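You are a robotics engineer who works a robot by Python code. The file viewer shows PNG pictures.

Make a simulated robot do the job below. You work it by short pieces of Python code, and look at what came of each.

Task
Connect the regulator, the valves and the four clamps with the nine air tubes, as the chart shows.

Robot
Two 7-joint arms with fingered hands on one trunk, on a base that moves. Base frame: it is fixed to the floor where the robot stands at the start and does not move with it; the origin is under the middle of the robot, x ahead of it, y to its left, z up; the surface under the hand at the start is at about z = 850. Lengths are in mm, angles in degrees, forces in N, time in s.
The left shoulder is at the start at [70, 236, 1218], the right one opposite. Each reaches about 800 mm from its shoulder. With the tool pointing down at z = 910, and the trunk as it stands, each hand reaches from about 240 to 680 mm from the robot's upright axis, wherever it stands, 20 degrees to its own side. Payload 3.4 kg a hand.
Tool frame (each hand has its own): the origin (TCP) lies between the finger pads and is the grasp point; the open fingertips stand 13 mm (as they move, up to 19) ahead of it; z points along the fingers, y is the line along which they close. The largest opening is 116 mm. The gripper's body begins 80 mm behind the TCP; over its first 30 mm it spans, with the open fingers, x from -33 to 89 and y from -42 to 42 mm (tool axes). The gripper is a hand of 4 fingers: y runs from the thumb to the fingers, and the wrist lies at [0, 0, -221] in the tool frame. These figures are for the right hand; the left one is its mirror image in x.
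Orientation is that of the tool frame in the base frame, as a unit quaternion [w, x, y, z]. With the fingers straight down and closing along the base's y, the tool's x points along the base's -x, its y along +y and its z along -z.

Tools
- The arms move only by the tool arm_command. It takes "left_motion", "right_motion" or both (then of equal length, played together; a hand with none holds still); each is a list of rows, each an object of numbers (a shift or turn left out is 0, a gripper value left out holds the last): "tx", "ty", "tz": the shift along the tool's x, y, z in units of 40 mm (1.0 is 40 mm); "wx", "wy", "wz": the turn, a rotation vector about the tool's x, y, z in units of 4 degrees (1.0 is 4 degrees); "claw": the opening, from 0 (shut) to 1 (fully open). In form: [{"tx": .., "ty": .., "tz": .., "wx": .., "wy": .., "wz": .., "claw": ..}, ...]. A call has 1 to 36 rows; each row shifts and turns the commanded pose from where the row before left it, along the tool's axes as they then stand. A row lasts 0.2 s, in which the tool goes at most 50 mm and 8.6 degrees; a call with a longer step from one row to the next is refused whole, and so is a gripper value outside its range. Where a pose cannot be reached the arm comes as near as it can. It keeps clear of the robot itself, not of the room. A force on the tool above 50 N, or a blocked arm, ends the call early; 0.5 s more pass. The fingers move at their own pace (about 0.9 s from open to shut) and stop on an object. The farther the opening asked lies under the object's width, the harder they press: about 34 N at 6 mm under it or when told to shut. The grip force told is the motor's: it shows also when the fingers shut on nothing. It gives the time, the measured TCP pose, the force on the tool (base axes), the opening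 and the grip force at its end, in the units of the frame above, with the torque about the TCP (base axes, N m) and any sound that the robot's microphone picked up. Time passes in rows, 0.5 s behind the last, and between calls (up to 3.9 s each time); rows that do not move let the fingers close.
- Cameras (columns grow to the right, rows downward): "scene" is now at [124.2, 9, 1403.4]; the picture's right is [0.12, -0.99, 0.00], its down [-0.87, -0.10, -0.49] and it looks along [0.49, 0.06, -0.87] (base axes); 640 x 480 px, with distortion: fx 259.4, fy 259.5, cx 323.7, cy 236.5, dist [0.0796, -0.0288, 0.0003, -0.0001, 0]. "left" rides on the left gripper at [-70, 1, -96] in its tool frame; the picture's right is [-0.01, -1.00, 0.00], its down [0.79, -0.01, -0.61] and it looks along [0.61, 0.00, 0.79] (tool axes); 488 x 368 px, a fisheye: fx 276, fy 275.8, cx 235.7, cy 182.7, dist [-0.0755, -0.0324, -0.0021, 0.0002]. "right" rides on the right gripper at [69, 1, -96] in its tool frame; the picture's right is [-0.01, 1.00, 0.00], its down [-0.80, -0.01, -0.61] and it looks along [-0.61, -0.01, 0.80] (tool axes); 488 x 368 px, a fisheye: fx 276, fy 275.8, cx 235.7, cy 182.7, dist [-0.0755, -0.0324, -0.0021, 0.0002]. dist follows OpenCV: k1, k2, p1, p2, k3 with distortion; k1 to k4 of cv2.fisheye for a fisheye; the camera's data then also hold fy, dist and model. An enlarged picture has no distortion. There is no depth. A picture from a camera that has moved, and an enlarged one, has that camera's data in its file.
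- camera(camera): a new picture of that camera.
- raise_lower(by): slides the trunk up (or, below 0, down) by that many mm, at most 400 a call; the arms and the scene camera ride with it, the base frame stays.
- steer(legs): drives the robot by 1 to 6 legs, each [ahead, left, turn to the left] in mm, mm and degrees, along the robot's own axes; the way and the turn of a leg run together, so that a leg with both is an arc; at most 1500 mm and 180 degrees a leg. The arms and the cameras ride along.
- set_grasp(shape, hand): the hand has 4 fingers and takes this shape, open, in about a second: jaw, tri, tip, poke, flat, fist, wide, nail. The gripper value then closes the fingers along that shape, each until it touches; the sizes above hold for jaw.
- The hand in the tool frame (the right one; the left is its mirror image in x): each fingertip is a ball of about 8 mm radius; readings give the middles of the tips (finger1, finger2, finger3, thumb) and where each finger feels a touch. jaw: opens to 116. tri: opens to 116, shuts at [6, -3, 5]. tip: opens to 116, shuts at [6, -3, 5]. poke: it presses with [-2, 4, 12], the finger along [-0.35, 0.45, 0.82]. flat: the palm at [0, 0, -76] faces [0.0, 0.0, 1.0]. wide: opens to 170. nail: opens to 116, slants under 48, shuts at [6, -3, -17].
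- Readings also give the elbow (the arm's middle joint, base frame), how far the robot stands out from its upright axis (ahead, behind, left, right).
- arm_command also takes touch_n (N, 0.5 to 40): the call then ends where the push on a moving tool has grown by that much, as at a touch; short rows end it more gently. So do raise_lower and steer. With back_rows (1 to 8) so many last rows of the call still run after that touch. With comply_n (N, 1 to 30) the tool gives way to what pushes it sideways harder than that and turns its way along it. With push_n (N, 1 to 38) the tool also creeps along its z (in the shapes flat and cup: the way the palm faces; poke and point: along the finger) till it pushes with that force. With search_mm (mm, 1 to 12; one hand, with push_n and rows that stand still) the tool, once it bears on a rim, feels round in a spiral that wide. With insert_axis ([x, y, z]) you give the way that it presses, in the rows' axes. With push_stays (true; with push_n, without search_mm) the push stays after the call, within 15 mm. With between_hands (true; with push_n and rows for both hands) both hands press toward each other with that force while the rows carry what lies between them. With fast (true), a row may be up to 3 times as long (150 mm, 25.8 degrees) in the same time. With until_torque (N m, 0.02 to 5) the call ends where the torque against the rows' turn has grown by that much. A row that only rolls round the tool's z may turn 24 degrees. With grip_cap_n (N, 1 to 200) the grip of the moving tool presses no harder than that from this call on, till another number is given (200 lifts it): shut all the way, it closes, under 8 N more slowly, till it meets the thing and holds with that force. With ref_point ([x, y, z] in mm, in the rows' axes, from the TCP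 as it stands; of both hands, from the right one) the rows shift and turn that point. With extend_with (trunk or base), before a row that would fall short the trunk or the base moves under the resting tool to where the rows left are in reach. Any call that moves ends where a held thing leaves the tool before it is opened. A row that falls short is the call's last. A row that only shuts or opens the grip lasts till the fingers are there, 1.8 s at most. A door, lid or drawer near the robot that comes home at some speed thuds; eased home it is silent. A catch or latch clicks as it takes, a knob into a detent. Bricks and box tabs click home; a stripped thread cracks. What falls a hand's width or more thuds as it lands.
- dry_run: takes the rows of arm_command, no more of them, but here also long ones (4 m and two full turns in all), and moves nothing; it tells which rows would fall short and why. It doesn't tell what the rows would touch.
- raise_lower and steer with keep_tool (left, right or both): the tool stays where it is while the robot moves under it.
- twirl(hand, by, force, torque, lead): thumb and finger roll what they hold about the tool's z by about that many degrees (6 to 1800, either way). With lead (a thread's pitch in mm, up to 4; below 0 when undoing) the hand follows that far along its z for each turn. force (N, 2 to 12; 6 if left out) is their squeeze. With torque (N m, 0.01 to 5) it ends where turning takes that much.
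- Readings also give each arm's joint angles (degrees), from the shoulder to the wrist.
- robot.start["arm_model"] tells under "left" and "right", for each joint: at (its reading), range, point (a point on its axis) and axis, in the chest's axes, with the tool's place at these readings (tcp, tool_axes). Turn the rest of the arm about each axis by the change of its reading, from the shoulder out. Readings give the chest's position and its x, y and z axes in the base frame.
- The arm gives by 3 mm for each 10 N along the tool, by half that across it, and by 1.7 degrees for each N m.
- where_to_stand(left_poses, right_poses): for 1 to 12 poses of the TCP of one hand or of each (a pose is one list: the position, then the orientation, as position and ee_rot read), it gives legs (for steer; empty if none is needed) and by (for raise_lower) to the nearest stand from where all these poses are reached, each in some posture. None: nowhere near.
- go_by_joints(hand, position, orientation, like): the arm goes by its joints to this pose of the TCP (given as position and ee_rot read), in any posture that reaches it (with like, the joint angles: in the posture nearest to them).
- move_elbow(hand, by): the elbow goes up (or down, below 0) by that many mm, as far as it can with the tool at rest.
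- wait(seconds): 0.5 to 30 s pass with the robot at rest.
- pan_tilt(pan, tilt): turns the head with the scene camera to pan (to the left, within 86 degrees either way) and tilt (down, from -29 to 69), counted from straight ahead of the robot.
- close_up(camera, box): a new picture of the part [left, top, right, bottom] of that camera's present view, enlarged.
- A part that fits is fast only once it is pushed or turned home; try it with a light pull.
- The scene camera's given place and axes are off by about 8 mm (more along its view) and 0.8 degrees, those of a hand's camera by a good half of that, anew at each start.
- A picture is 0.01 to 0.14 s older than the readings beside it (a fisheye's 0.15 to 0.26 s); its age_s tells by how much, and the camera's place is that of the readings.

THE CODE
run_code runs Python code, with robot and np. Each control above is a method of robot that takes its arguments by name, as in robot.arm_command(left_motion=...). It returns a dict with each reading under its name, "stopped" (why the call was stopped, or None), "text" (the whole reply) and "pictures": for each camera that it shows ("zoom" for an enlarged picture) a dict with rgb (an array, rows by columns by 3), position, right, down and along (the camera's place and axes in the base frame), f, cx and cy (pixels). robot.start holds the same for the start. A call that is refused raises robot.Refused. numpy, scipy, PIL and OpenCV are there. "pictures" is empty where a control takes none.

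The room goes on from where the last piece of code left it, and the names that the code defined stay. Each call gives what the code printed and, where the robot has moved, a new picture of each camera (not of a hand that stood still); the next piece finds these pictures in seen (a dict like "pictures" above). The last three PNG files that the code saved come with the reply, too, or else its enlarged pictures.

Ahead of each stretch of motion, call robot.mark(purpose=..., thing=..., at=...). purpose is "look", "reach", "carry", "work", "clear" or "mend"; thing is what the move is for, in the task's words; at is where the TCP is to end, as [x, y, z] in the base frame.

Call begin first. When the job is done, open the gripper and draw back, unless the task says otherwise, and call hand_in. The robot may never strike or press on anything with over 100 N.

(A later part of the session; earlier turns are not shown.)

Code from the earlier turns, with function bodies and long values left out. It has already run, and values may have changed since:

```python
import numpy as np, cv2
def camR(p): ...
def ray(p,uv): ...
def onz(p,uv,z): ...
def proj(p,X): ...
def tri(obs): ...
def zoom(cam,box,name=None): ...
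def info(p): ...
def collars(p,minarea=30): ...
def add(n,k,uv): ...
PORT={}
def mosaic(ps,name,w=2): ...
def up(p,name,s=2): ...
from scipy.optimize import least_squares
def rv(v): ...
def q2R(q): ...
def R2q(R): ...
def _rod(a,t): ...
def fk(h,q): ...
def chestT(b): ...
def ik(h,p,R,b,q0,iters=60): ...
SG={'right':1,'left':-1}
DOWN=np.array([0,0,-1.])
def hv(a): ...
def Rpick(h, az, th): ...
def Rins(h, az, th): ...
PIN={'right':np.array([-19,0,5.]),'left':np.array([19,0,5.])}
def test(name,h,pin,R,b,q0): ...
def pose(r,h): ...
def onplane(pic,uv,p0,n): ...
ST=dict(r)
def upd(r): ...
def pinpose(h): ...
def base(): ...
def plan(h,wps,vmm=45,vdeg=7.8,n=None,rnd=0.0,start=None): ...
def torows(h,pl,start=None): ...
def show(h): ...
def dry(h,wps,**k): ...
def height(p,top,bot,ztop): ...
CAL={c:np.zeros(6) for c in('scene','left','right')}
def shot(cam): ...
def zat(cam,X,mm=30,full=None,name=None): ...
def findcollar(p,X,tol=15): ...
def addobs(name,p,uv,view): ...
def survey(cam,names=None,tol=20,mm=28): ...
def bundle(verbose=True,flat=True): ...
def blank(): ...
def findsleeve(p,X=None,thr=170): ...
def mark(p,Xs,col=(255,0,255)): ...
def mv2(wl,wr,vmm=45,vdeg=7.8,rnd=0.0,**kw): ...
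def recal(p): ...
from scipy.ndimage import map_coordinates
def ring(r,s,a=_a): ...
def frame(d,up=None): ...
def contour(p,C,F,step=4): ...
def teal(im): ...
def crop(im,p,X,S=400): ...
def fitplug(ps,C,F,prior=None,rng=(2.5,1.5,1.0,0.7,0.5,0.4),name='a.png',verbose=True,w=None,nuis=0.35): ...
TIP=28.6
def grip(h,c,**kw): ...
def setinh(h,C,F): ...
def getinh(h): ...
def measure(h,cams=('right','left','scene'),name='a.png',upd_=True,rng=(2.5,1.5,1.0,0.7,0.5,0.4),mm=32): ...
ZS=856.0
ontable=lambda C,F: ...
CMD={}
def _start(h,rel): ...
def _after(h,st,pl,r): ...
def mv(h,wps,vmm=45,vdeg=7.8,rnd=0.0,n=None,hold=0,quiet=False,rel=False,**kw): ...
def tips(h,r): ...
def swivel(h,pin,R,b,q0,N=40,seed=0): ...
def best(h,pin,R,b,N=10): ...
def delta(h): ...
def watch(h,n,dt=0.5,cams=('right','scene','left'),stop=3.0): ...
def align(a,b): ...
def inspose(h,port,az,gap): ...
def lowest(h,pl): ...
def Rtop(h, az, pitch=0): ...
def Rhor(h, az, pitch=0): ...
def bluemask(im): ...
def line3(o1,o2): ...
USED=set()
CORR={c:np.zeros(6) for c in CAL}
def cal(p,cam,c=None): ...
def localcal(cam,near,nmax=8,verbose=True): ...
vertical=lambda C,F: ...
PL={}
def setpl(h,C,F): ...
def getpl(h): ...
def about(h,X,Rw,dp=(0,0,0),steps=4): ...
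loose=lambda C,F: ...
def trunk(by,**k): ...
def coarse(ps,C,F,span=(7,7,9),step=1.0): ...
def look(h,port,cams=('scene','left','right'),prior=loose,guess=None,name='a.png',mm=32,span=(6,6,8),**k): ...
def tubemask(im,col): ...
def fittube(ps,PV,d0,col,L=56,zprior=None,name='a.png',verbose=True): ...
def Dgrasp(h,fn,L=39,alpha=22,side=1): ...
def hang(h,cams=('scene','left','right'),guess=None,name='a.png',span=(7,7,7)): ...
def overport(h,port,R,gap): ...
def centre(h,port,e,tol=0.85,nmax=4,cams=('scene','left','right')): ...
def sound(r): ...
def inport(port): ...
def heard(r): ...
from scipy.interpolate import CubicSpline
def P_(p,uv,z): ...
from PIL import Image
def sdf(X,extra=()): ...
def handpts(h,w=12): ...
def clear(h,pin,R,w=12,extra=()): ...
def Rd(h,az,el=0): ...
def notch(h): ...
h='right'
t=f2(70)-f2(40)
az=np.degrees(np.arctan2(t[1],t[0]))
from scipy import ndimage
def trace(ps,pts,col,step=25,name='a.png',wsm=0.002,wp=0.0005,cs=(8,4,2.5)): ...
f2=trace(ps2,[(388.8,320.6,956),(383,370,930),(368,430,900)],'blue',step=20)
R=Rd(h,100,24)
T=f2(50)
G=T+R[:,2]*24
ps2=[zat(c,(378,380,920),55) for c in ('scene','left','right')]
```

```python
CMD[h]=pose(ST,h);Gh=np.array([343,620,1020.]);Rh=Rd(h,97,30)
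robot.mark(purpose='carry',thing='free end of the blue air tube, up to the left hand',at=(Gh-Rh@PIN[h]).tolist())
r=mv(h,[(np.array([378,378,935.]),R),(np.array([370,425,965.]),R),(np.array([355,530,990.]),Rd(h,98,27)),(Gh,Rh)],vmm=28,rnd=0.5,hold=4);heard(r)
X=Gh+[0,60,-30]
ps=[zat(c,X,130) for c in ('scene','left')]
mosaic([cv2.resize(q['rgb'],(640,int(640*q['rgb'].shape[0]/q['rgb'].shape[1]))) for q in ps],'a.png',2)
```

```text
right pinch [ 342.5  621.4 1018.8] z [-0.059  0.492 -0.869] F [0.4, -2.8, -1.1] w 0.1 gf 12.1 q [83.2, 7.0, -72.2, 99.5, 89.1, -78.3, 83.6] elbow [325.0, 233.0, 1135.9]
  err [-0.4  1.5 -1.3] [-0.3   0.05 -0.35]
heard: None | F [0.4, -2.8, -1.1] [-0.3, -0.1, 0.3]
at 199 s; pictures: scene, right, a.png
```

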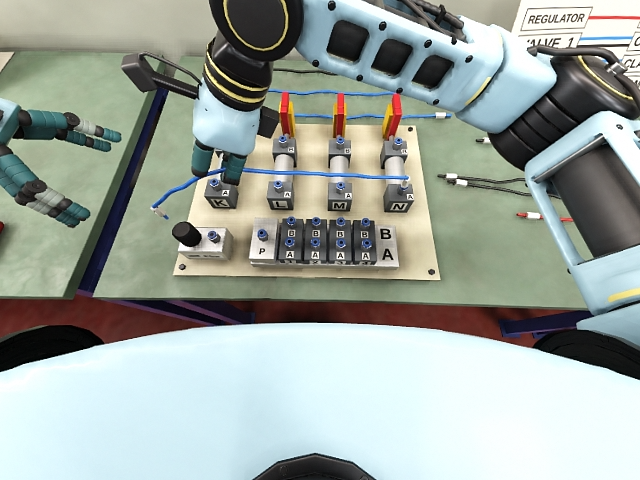

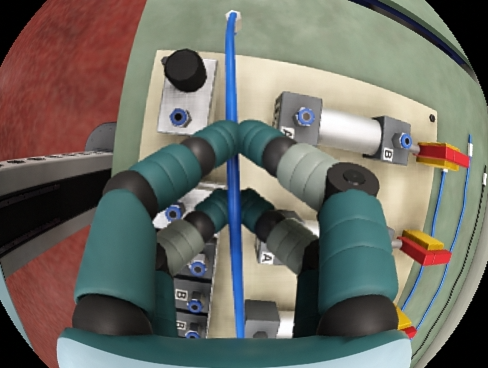

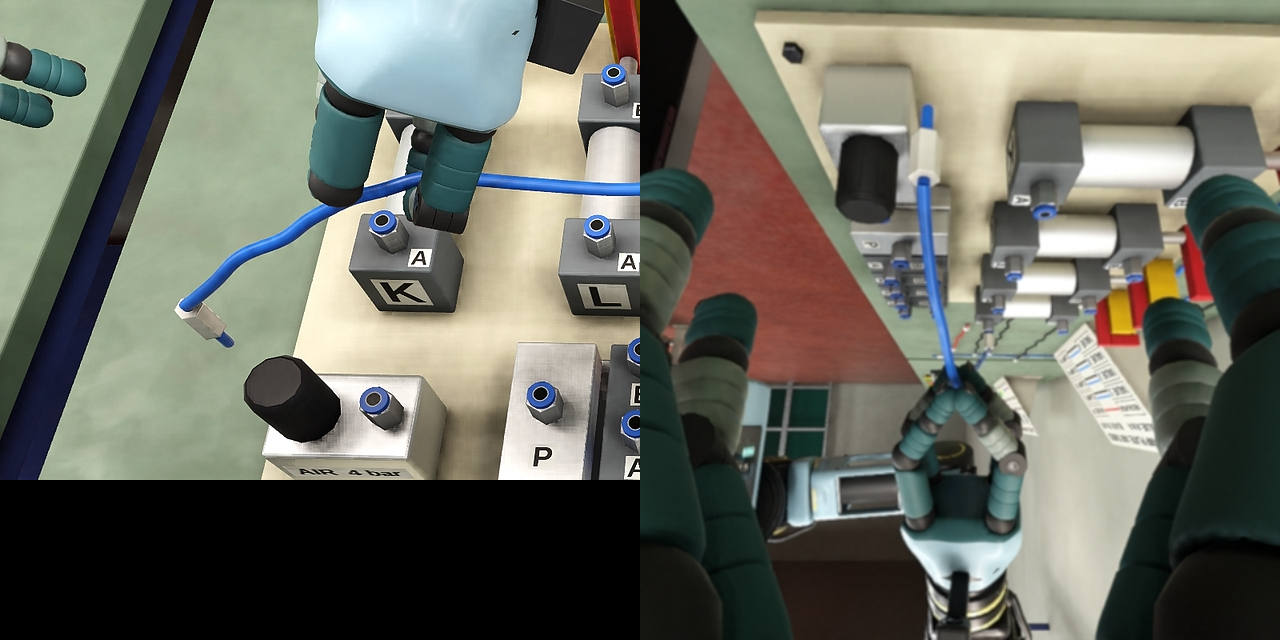

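```python
for c in ('scene','right','left'): localcal(c,PORT['KA'],5,False)
a,b=[zat(c,X,130) for c in ('scene','left')]
PV=tri([(a,np.array([184,307.])*a['rgb'].shape[1]/640),(b,np.array([924-640,184.])*b['rgb'].shape[1]/640)]);print(PV)
PV=PV[0] if isinstance(PV,tuple) else PV
ps=[zat(c,PV+[0,0,-6],34) for c in ('scene','left','right')]
C,F=PV+14*DOWN,frame(DOWN);C=coarse(ps,C,F,(4,4,4));C,F=fitplug(ps,C,F,prior=lambda C,F:F[:2,2]/0.05,nuis=0.5,name='b.png');PV=C-14*F[:,2]
ps=[zat(c,PV+[0,-40,25],75) for c in ('scene','left','right')]
ft=trace(ps,[PV,PV+[3,-45,32],Gh+[0,0,12]],'blue',step=18)
for s in np.arange(0,ft.L,13): print(s,ft(s).round(1),end='; ')
```

```text
(array([327.16418741, 756.15606102, 955.53213833]), array([0.8, 0.8]))
plug [326.02 754.8  943.32] d [-0.005  0.013 -1.   ] az 112.7 pts [124, 118, 94] inl 0.94 nuis [[-0.2, -0.2], [-0.2, -0.0], [0.0, -0.0]]
0.0 [325.8 754.3 956.9]; 13.0 [326.1 744.3 965.2]; 26.0 [326.6 734.2 973.4]; 39.0 [327.6 724.5 982. ]; 52.0 [329.  714.7 990.4]; 65.0 [330.6 703.6 997. ]; 78.0 [ 332.2  691.8 1002. ]; 91.0 [ 333.9  680.4 1007.9]; 104.0 [ 335.7  669.8 1015.3]; 117.0 [ 336.8  657.9 1020.3]; 130.0 [ 338.5  645.8 1024.7]; 143.0 [ 340.7  633.7 1029. ]; 156.0 [ 342.5  621.2 1032.1];
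at 207 s; pictures: b.png, a.png
```

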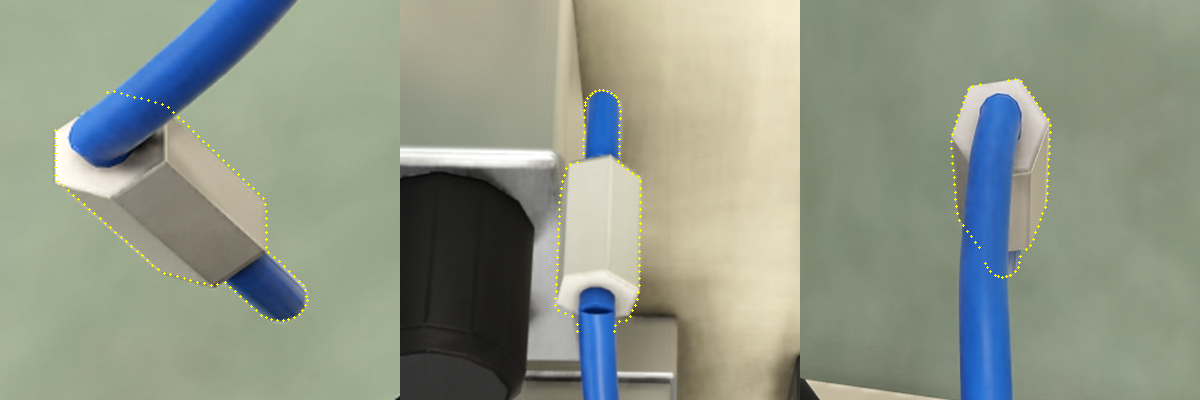

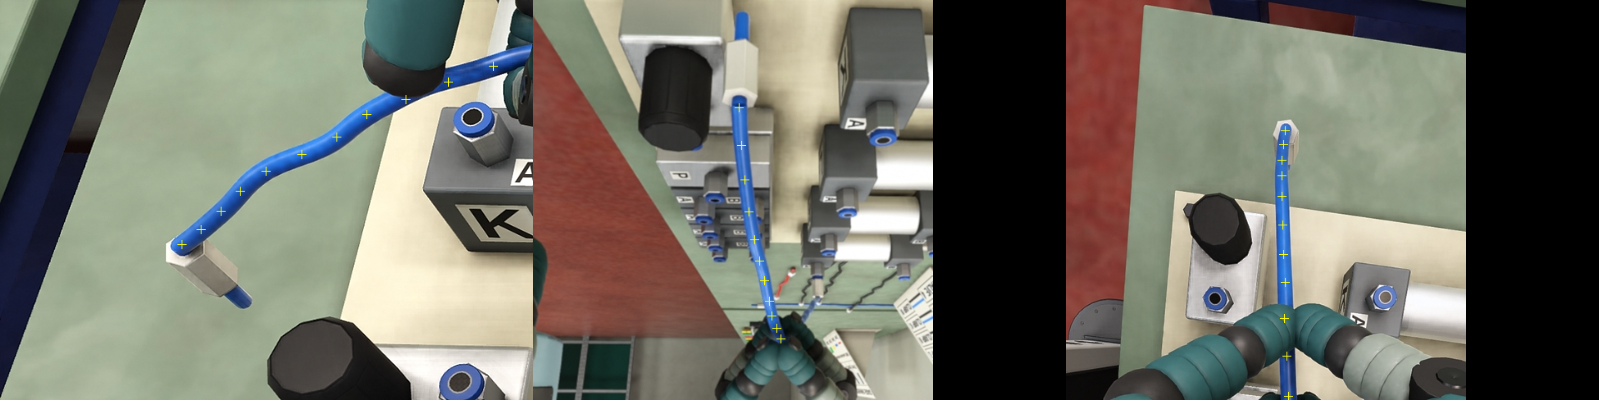

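```python
def truepose(h):
    raw=robot.camera(camera=h)['pictures'][h];a=cal(raw,h);c=CORR[h].copy();CORR[h]=np.zeros(6);b=cal(raw,h);CORR[h]=c
    A=np.array([a['right'],a['down'],a['along']]).T;B=np.array([b['right'],b['down'],b['along']]).T;D=A@B.T;p,R=pose(ST,h)
    return a['position']+D@(p-b['position']),D@R
for hh in ('left','right'): print(hh,(truepose(hh)[0]-pose(ST,hh)[0]).round(1))
h='left';CMD[h]=pose(ST,h)
def Dg(h,fn,L=39,alpha=22,deep=0):
    G=fn(L);t=fn(0)-G;t/=np.linalg.norm(t);az=np.degrees(np.arctan2(t[1],t[0]));el=np.degrees(np.arcsin(t[2]))+alpha;R=Rd(h,az,el);return G+R[:,2]*deep,R,az,el
G,R,az,el=Dg(h,ft,39,20,3);print(G,az,el)
robot.mark(purpose='reach',thing='free end of the blue air tube',at=(G-R@PIN[h]).tolist())
r=mv(h,[(G-R[:,2]*55+[0,15,0],R,0.2),(G-R[:,2]*26,R)],rnd=0.3,n=6,hold=2)
for c in ('scene','right','left'): localcal(c,PORT['KA'],5,False)
print((truepose(h)[0]-pose(ST,h)[0]).round(1))
p0,R0=pose(ST,h);T=[p0+R0@t for t in np.array(ST[h+'_fingertips'])]
ps=[zat(c,G+[0,10,8],55) for c in ('scene','left','right')]
mosaic([cv2.resize(mark(q,T+[ft(s) for s in (0,20,39,60)]),(int(q['rgb'].shape[1]*480/q['rgb'].shape[0]),480)) for q in ps if q is not None],'a.png',3)
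```

```text
left [-0.3 -1.3 -0. ]
right [ 0.2 -1.  -0. ]
[327.66180116 723.49560962 979.17583355] 93.52047560338221 -19.991539814332775
left pinch [ 327.6  731.4 1002. ] z [ 0.021 -0.342 -0.939] F [0.4, -0.1, 0.2] w 21.5 gf 0.1 q [91.6, 94.8, -80.7, 131.4, -67.9, 84.8, 41.5] elbow [62.2, 991.3, 1169.0]
  err [ 0.5 -1.  -1.7] [-0.05 -0.05 -0.06]
[-0.   0.2 -0.4]
at 215 s; pictures: scene, left, a.png
```

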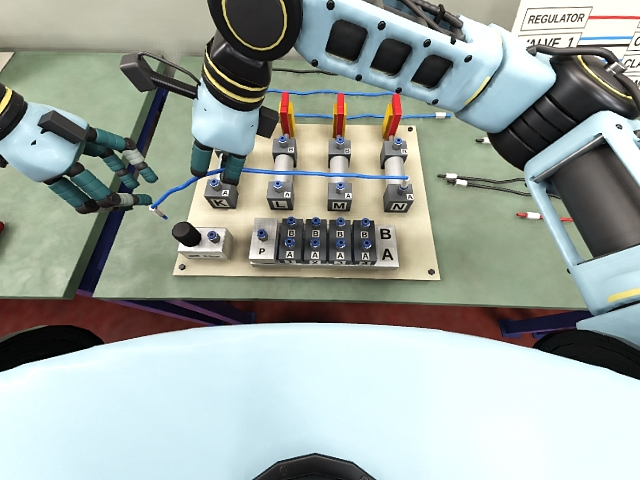

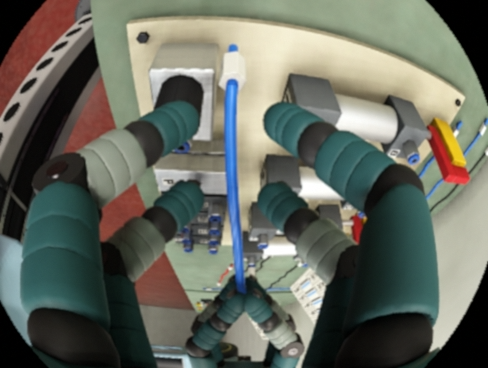

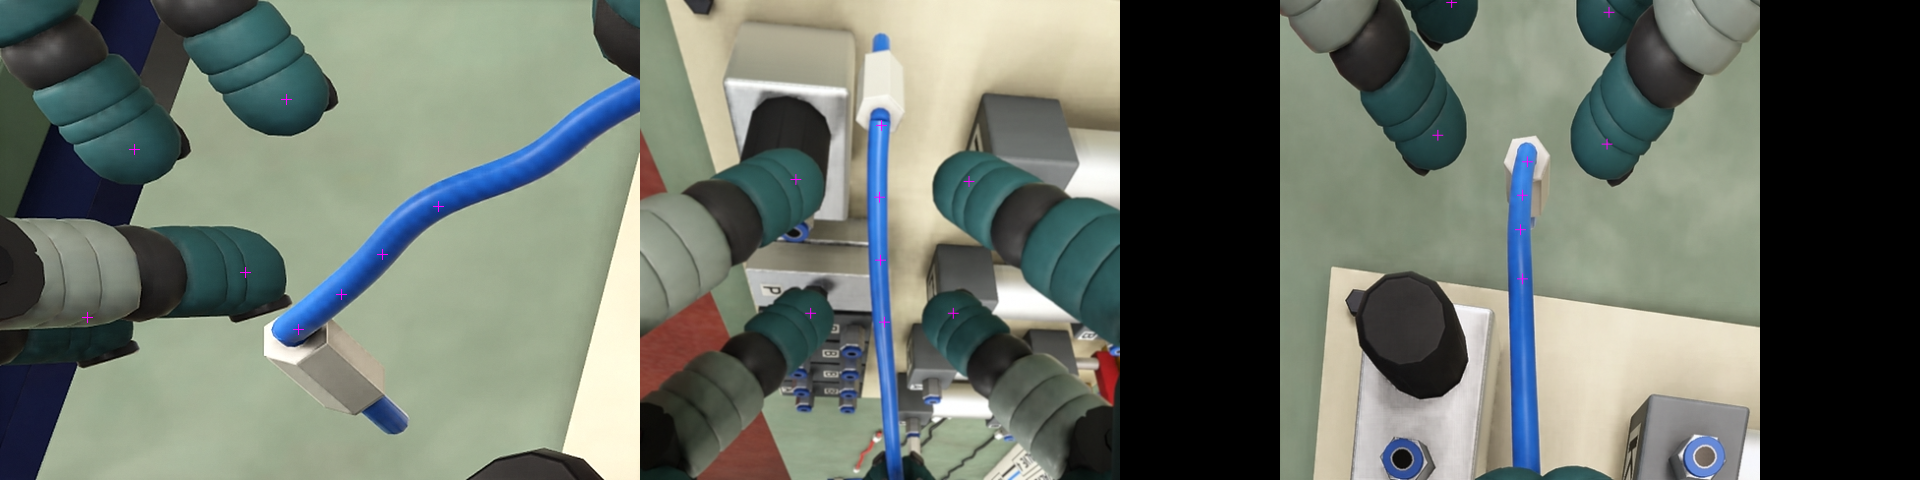

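```python
ps=[zat(c,PV+[0,0,-6],34) for c in ('scene','left','right')]
C,F=fitplug(ps,coarse(ps,C,F,(4,4,4)),F,prior=lambda C,F:F[:2,2]/0.05,nuis=0.5,name='b.png');PV=C-14*F[:,2]
ps=[zat(c,PV+[0,-25,18],50) for c in ('scene','left','right')]
ft=trace(ps,[PV,PV+[2,-30,25],PV+[6,-62,45]],'blue',step=18,name=None)
G,R_,az,el=Dg(h,ft,38.5,20,3);print(PV,G,az,el)
r=mv(h,[(G,R)],rel=True,n=3);r=grip(h,0.0,grip_cap_n=12)
PL['left']=(None,F);setpl(h,C,F);C,F=hang(h)
```

```text
plug [325.49 755.43 944.76] d [ 0.001  0.015 -1.   ] az 85.6 pts [98, 68, 80] inl 0.93 nuis [[-0.2, -0.0], [-0.2, 0.1], [0.2, 0.0]]
[325.47546274 755.22287705 958.75517451] [327.10195132 724.33464422 980.10501043] 93.38153300066773 -19.467293073387253
left pinch [325.9 724.3 982.3] z [ 0.021 -0.342 -0.939] F [0.9, 0.8, 0.0] w 22.3 gf 0.1 q [89.1, 94.6, -82.6, 132.8, -70.7, 81.1, 41.9] elbow [65.5, 991.8, 1167.0]
  err [-1.2 -0.   2.1] [-0.05 -0.05 -0.06]
left pinch [325.9 724.4 982.3] z [ 0.021 -0.342 -0.939] F [1.0, -0.2, 0.2] w 0.0 gf 12.1 q [89.1, 94.6, -82.6, 132.8, -70.7, 81.1, 41.9] elbow [65.5, 991.8, 1167.0]
 tips [[-19.5, 7.3, 6.7], [19.6, 8.1, 5.8], [18.4, -9.0, 5.8], [-18.6, -3.6, 5.5]] touch None
plug [324.36 756.1  943.21] d [ 0.055 -0.021 -0.998] az -20.6 pts [72, 48, 19] inl 0.93 nuis [[-0.0, 0.1], [-0.5, 0.1], [0.6, 0.0]]
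pivot in hand [-19.7   0.4  21.6]
at 223 s; pictures: scene, left, b.png, a.png
```

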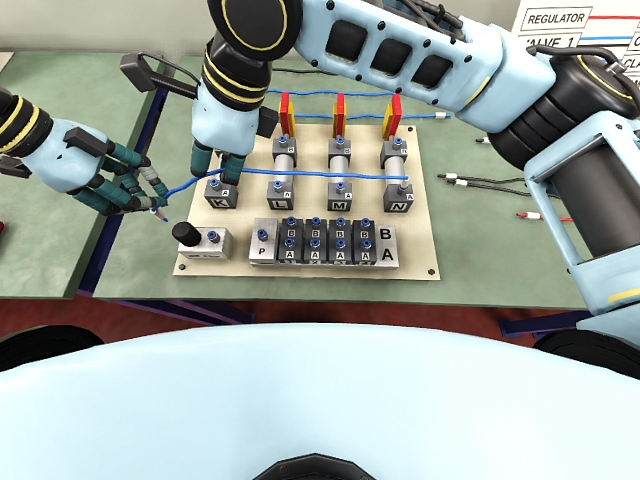

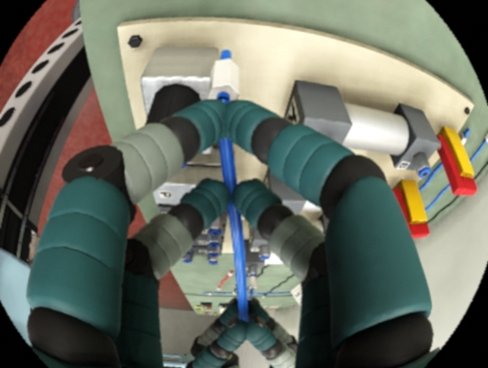

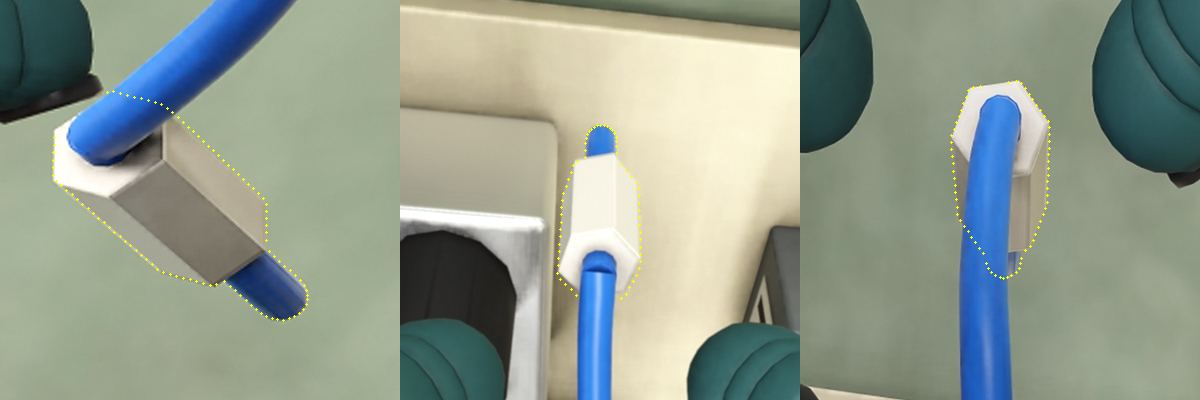

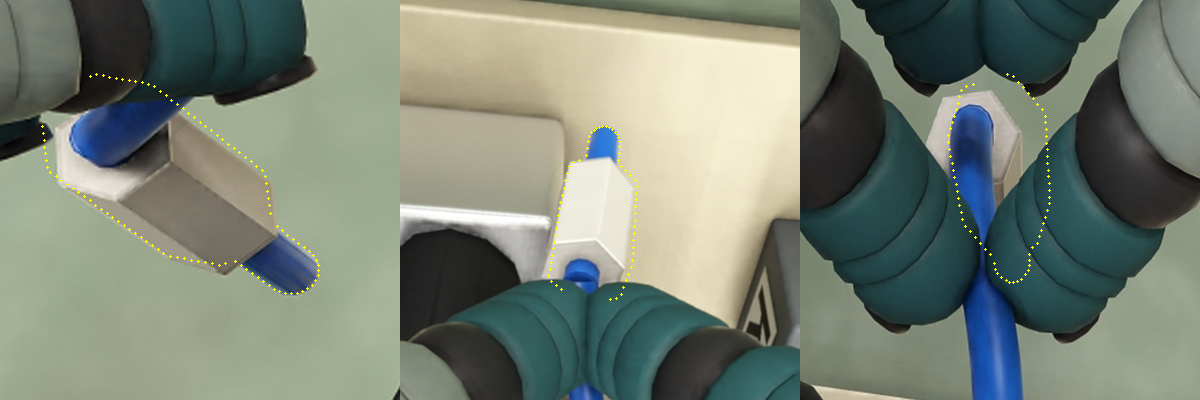

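```python
def plan2(W,vmm=45,vdeg=7.8,rnd=0.0,delay={},sync=False,rel=False):
    out={};st={}
    for h,w in W.items():
        st[h]=_start(h,rel);out[h]=plan(h,w,vmm,vdeg,None,rnd,start=(st[h][0]+st[h][1]@PIN[h],st[h][1]))
    if sync:
        n=max(len(o) for o in out.values())
        for h,w in W.items(): out[h]=plan(h,w,vmm,vdeg,n,rnd,start=(st[h][0]+st[h][1]@PIN[h],st[h][1]))
    rows={h:[{} for _ in range(delay.get(h,0))]+torows(h,out[h],st[h]) for h in W};n=max(len(r) for r in rows.values())
    return st,out,{h:r+[{} for _ in range(n-len(r))] for h,r in rows.items()}
def mvb(W,hold=0,dryrun=False,vmm=45,vdeg=7.8,rnd=0.0,delay={},sync=False,rel=False,**kw):
    st,pl,rows=plan2(W,vmm,vdeg,rnd,delay,sync,rel);rows={h:r+[{} for _ in range(hold)] for h,r in rows.items()};n=len(next(iter(rows.values())))
    if dryrun: print(n,'rows');print(robot.dry_run(**{h+'_motion':r[:36] for h,r in rows.items()})['text']);return
    for i in range(0,n,36):
        r=upd(robot.arm_command(**{h+'_motion':q[i:i+36] for h,q in rows.items()},**kw))
        for k in r:
            if 'reach' in k or 'stopped in' in k: print(k,r[k])
        if r.get('stopped'): break
    for h in W:
        _after(h,st[h],pl[h],r);show(h);print('  err',(pose(ST,h)[0]-pl[h][-1][0]).round(1),'gap',gap(h))
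    if r.get('heard'): print('heard',r['heard'])
    return r
def gap(h):
    T=np.array(ST[h+'_fingertips']);k=T[:,0]*SG[h]<0;return round(float(np.linalg.norm(T[k][0]-T[k][1])),1)
CMD['right']=pose(ST,'right');pr,Rr=pinpose('right');pl_,Rl=pinpose('left')
R2=Rd('left',45);Gp=overport('left','2A',R2,9);print(Gp)
W={'right':[(pr+[0,0,1],Rr,0.25),(pr+[10,-25,45],Rr),(np.array([400,420,1080.]),Rd('right',110,40)),(np.array([430,330,1060.]),Rd('right',125,45))],
   'left':[(np.array([325,700,1045.]),Rd('left',90,-8)),(np.array([262,590,1065.]),Rd('left',65)),(Gp+[-12,-10,70],Rd('left',40)),(Gp+[0,0,25],R2),(Gp,R2)]}
mvb(W,vmm=35,rnd=0.5,delay={'left':4,'right':0},dryrun=True)
```

```text
[247.85456826 460.48336486 990.52052978]
19 rows
every row is in reach
left fingertips at the last pose, as now bent (base frame): [[270.0, 492.0, 993.0], [242.0, 466.0, 993.0], [253.0, 454.0, 993.0], [277.0, 485.0, 994.0]]
right fingertips at the last pose, as now bent (base frame): [[424.0, 356.0, 1089.0], [439.0, 332.0, 1062.0], [430.0, 326.0, 1062.0], [417.0, 349.0, 1088.0]]
at 225 s; pictures: scene
```

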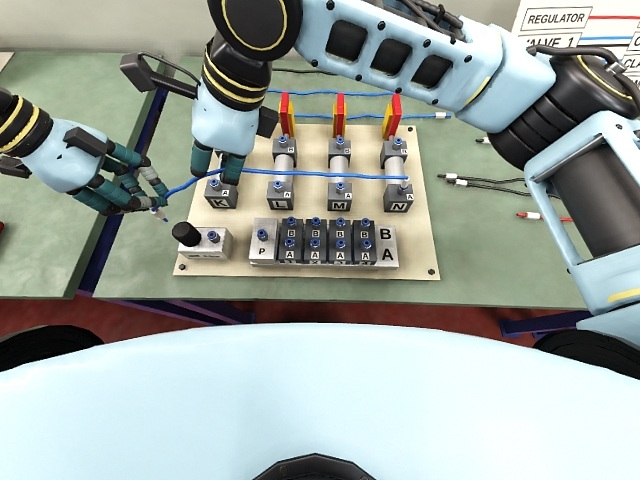

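```python
robot.mark(purpose='carry',thing='blue air tube plug to valve 2 port A',at=(Gp-R2@PIN['left']).tolist())
r=upd(robot.arm_command(right_motion=[{'claw':0.25}]))
W['right']=W['right'][1:]
r=mvb(W,vmm=35,rnd=0.5,delay={'left':3},hold=3)
print(ST['left_fingertips'])
C,F,e=look('left','2A');setpl('left',C,F);print(PL['left'][0].round(1))
```

```text
right pinch [ 434.   332.1 1058.9] z [-0.41   0.581 -0.703] F [0.0, 0.3, 0.8] w 29.5 gf 0.0 q [72.6, 39.8, -50.3, 82.2, 120.0, -109.0, 16.8] elbow [267.6, 82.4, 1119.4]
  err [ 4.   1.9 -1.1] gap 46.0
left pinch [246.9 459.2 990.8] z [ 0.     0.004 -1.   ] F [0.0, 1.0, -0.7] w 0.0 gf 12.4 q [99.9, 18.3, -85.7, 124.6, -78.2, 91.0, 62.2] elbow [318.5, 769.0, 1211.8]
  err [-0.9 -1.3  0.4] gap 16.8
[[-19.5, 7.3, 6.7], [18.3, 8.2, 6.9], [19.1, -8.6, 6.6], [-19.0, -3.2, 4.7]]
plug [271.93 491.7  966.87] d [-0.01   0.006 -1.   ] az 147.7 pts [16, 25, 121] inl 0.94 nuis [[0.0, 0.0], [-0.0, -0.0], [0.0, 0.0]]
tip-port [-3.34  3.77 11.91]
[-21.6   5.2  19.1]
at 235 s; pictures: scene, right, left, a.png
```

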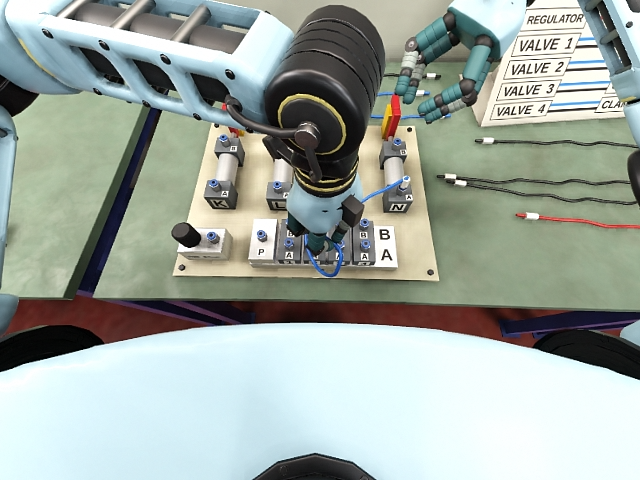

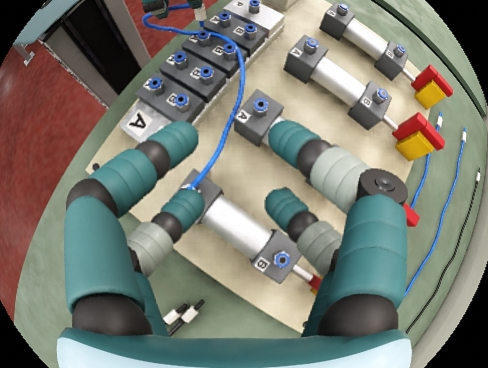

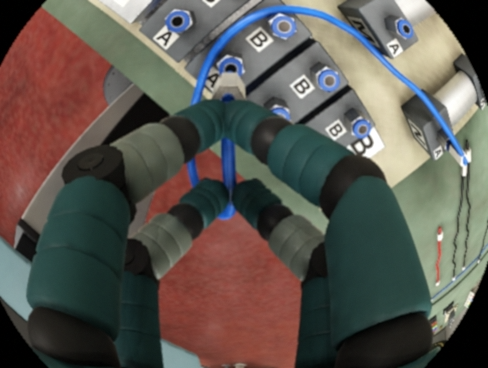

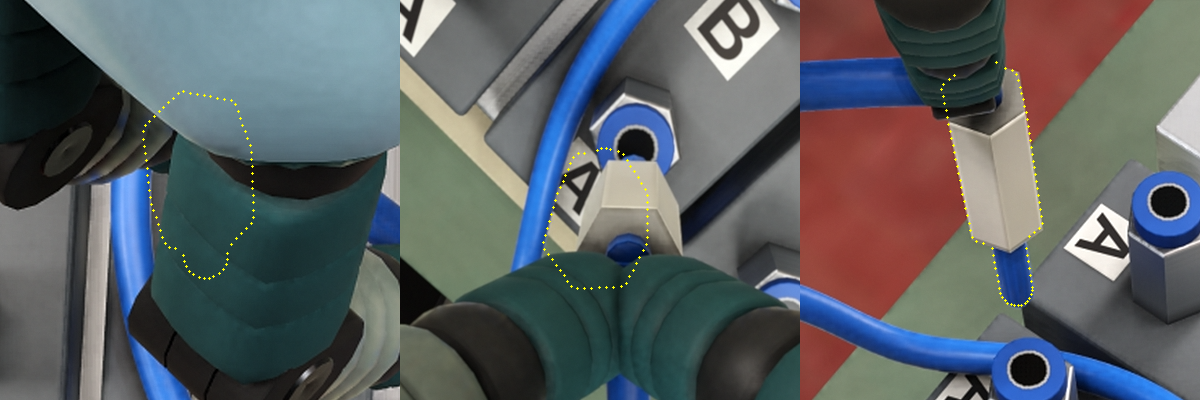

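```python
C,F,e=look('left','2A',cams=('left','right'),guess=(C+[3,-3,0],F));setpl('left',C,F);print(PL['left'][0].round(1),notch('left'))
```

```text
plug [275.41 488.44 971.46] d [-0.012  0.014 -1.   ] az 131.5 pts [54, 124] inl 0.95 nuis [[0.0, 0.0], [0.0, -0.0]]
tip-port [ 0.09  0.72 16.51]
[-21.7   0.3  14.5] [-19.25   2.05   5.7 ]
at 239 s; pictures: a.png
```

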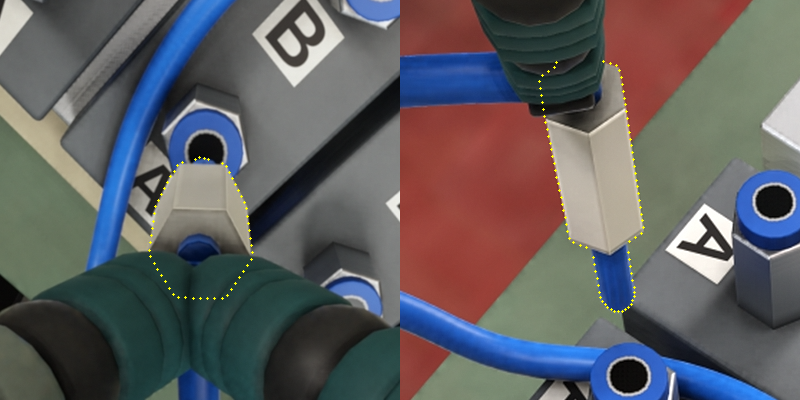

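```python
robot.mark(purpose='work',thing='blue air tube plug into valve 2 port A',at=(pose(ST,'left')[0]-[0,0,33]).tolist())
r=trunk(-13.5)
C,F,e=look('left','2A',cams=('left','right'),span=(3,3,4));setpl('left',C,F);print(PL['left'][0].round(1))
```

```text
plug [275.55 488.39 957.05] d [-0.007  0.016 -1.   ] az 115.3 pts [50, 127] inl 0.98 nuis [[0.0, -0.1], [-0.2, -0.0]]
tip-port [0.36 0.73 2.09]
[-20.8   1.3  15.3]
at 242 s; pictures: scene, right, left, a.png
```

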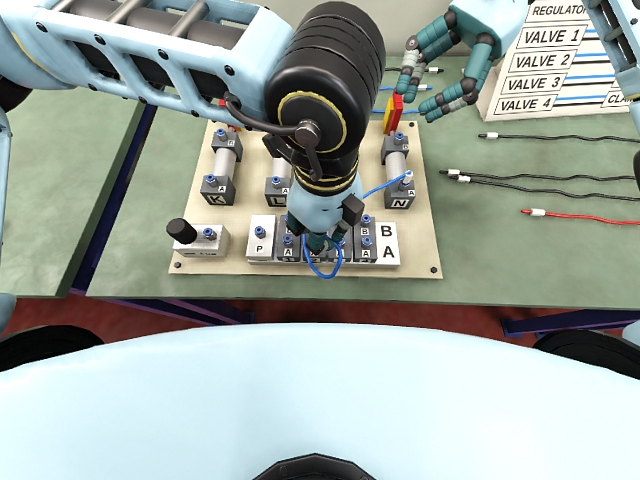

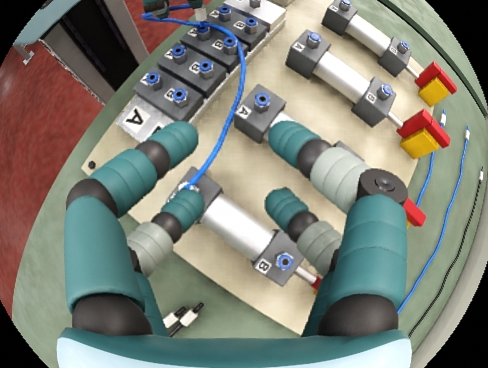

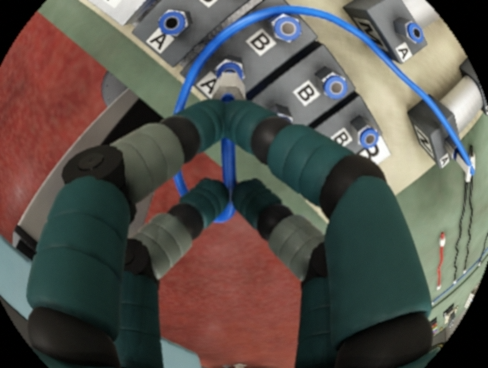

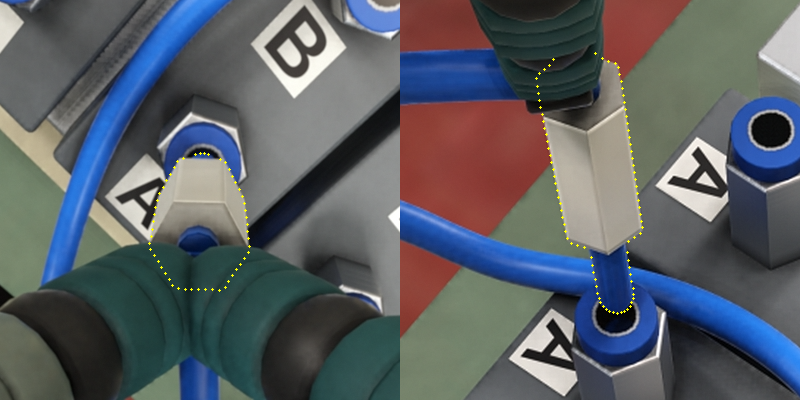

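```python
r=trunk(-8,touch_n=8);heard(r)
C,F,e=look('left','2A',cams=('left','right'),span=(3,3,4),name='b.png');print(F[:,2].round(3))
if e[2]<-2 and np.linalg.norm(e[:2])<1.5:
    r=upd(robot.raise_lower(by=-20,touch_n=20));heard(r);show('left');print(r['left_fingertips'],r.get('left_touch'))
    C,F,e=look('left','2A',cams=('left','right'),prior=inport('2A'),guess=(PORT['2A']+[0,0,TIP-14],F),span=(2,2,5));print(F[:,2].round(3))
```

```text
heard: None | F [0.0, 0.7, 0.3] [-0.4, 0.5, 1.4]
plug [275.41 488.73 951.36] d [-0.019 -0.014 -1.   ] az -143.5 pts [50, 125] inl 0.94 nuis [[0.0, 0.0], [0.0, -0.0]]
tip-port [-0.11  0.22 -3.59]
[-0.019 -0.014 -1.   ]
heard: snap | F [-0.6, -0.6, 0.1] [0.3, -1.2, 12.1]
left pinch [247.6 458.3 952.5] z [ 0.01   0.008 -1.   ] F [0.3, -1.2, 12.1] w 0.0 gf 12.1 q [101.4, 18.2, -86.0, 124.3, -77.3, 90.7, 62.0] elbow [318.8, 772.6, 1177.8]
[[-19.5, 7.3, 6.7], [18.3, 8.2, 6.9], [19.1, -8.6, 6.6], [-19.0, -3.2, 4.7]] None
plug [275.44 488.33 933.26] d [ 0.01  -0.038 -0.999] az -75.6 pts [51, 106] inl 0.9 nuis [[0.0, -0.0], [-0.0, -0.0]]
tip-port [  0.74  -0.87 -21.67]
[ 0.01  -0.038 -0.999]
at 247 s; pictures: scene, right, left, b.png, a.png
```

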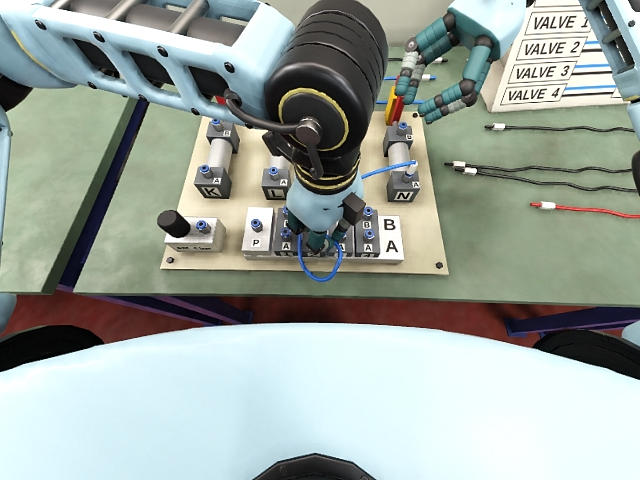

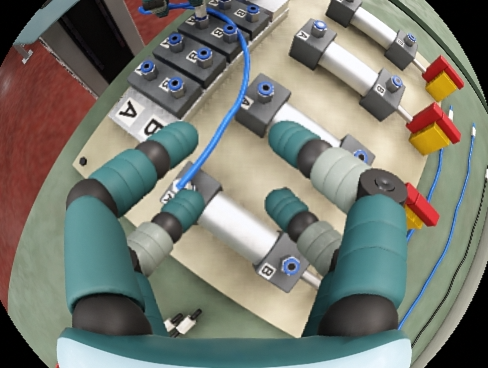

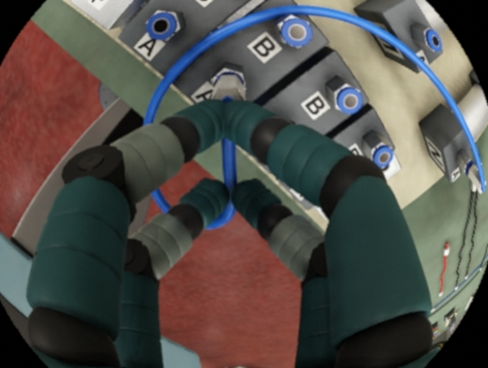

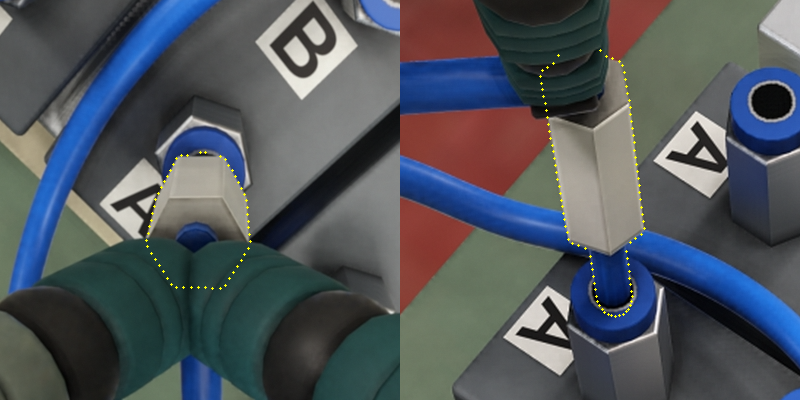

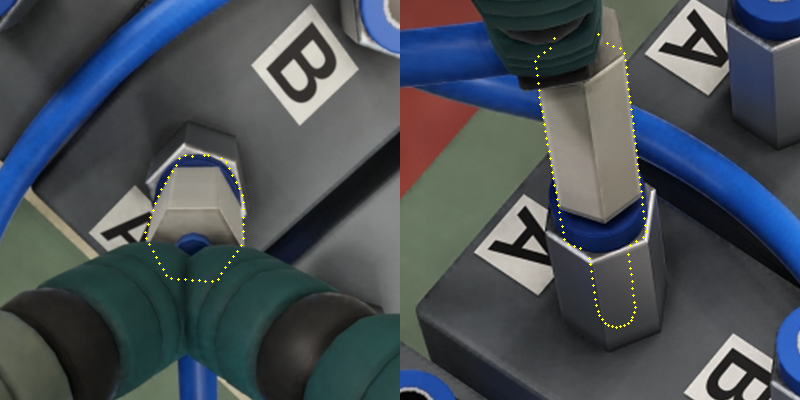

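```python
USED.add('2A')
robot.mark(purpose='clear',thing='blue air tube at valve 2 port A',at=(pose(ST,'left')[0]+[0,0,90]).tolist())
r=upd(robot.arm_command(left_motion=[{'claw':0.15}]))
r=trunk(90);heard(r);print(base())
for hh in CMD: CMD[hh]=pose(ST,hh)
localcal('scene',PORT['NA'],6)
up(zat('scene',(450,150,852),70),'a.png',1)
localcal('right',PORT['4B'],6);up(zat('right',(300,450,920),130),'b.png',1)
```

```text
heard: None | F [-0.3, -0.2, -0.5] [-0.2, -0.3, 0.1]
(-16.4, 478.9, -0.8, 1215.5)
scene ['4B', 'NB', '4A', '3A', 'LA', '1A'] [-0.1 -0.  -0.1  0.5  0.4  0.2] rms 0.1
right ['4B', '4A', '3B', '3A', 'MA', '2B'] [-0.2 -0.5  0.   1.8 -0.4 -0.9] rms 0.1
at 251 s; pictures: scene, right, left, a.png, b.png
```

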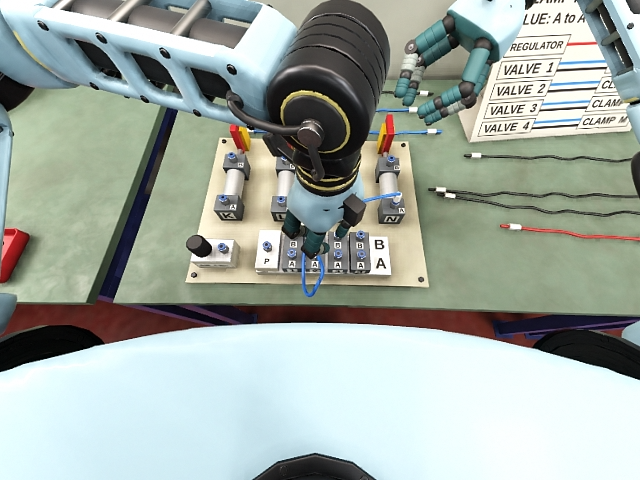

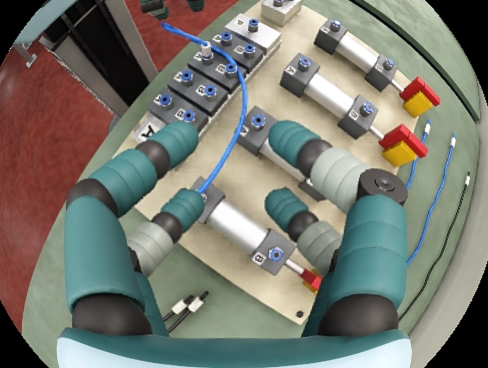

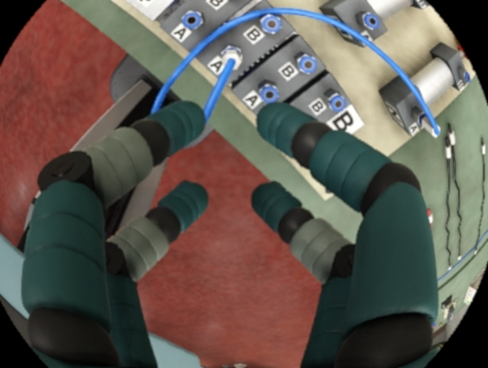

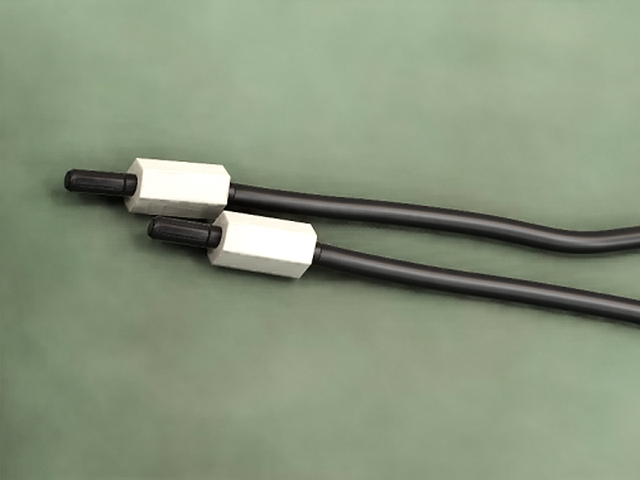

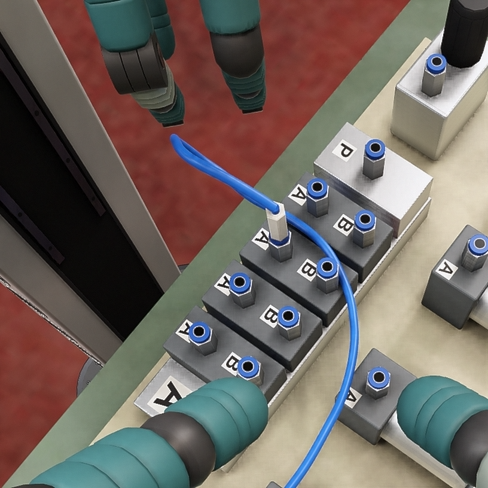

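```python
print(SG,CAL)
s=shot('right');print(onplane(s,(48,120),np.array([0,479,0.]),np.array([0,1,0.])))
```

```text
{'right': 1, 'left': -1} {'scene': array([ 1.50729406,  0.1451711 , -1.39145251,  1.94064869,  4.25767806,
       -8.06341328]), 'left': array([ 1.447354  ,  1.65646897, 13.63270699, -4.93351007,  1.08489452,
       -0.89384299]), 'right': array([-1.41192268, -1.72687888, -2.48539057,  0.83456644,  6.25157579,
        3.18011207])}
[[1456.71673812  479.         2223.66375747]]
at 251 s; pictures: none, as the robot has not moved
```

```python
def goto(x,y,hd=0.0,**k):
    bx,by,bh,_=base();a=np.radians(bh);d=np.array([x-bx,y-by])
    r=upd(robot.steer(legs=[[float(d[0]*np.cos(a)+d[1]*np.sin(a)),float(-d[0]*np.sin(a)+d[1]*np.cos(a)),float(hd-bh)]],**k))
    for hh in CMD: CMD[hh]=pose(ST,hh)
    print('base',base(),'gaps',gap('left'),gap('right'),r.get('heard'));return r
def rough(cam,X,az,mm=60):
    X=np.array([X[0],X[1],ZS]);p=zat(cam,X,mm);ce,m=findsleeve(p,X);v,u=np.nonzero(m);Y=onz(p,np.c_[u,v][::3],ZS+2)[:,:2];c=Y.mean(0)
    w,V=np.linalg.eigh(np.cov((Y-c).T));d=V[:,1]*np.sign(V[:,1]@hv(az)[:2]);return np.r_[c,ZS],frame(np.r_[d,0])
def endfit(cams,C,F,col,span=(5,5,0.1),name='a.png',zp=853.0):
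    ps=[q for q in (zat(c,C+F[:,2]*8,34) for c in cams) if q is not None]
    C=coarse(ps,C,F,span);C,F=fitplug(ps,C,F,prior=ontable,nuis=0.5,name='t.png',rng=(2.5,1.5,1,0.7,0.5,0.4));i1=np.array(Image.open('t.png'));PV=C-14*F[:,2]
    ps=[q for q in (zat(c,PV-F[:,2]*25,48) for c in cams) if q is not None]
    fn=fittube(ps,PV,-F[:,2],col,zprior=zp,name='t.png');i2=np.array(Image.open('t.png'));import os;os.remove('t.png')
    H=max(i1.shape[0],i2.shape[0]);im=np.hstack([np.pad(i,((0,H-i.shape[0]),(0,0),(0,0))) for i in(i1,i2)]);Image.fromarray(cv2.resize(im,None,fx=0.75,fy=0.75,interpolation=cv2.INTER_AREA)).save(name)
    return C,F,fn
print(ZS)
CL,FL=rough('scene',(435,178),85);print(CL,FL[:,2])
CL,FL,fL=endfit(('scene',),CL,FL,'black')
robot.mark(purpose='reach',thing='black air tube, both ends',at=fL(39).tolist())
r=goto(-16,150)
for c in CORR: CORR[c]=np.zeros(6)
up(shot('scene'),'b.png',2)
```

```text
856.0
[447.04263436 166.21555625 856.        ] [0.16163702 0.98685028 0.        ]
plug [446.64 167.57 855.81] d [0.168 0.985 0.038] az 80.3 pts [174] inl 0.93 nuis [[-0.0, 0.0]]
tube [[443.8, 153.9, 854.9], [438.2, 135.8, 853.4], [434.0, 117.3, 852.9], [431.5, 101.5, 853.4]] cost -1.41
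base (-7.7, 147.3, 0.6, 1214.8) gaps 34.6 46.0 None
at 254 s; pictures: scene, right, left, a.png, b.png
```

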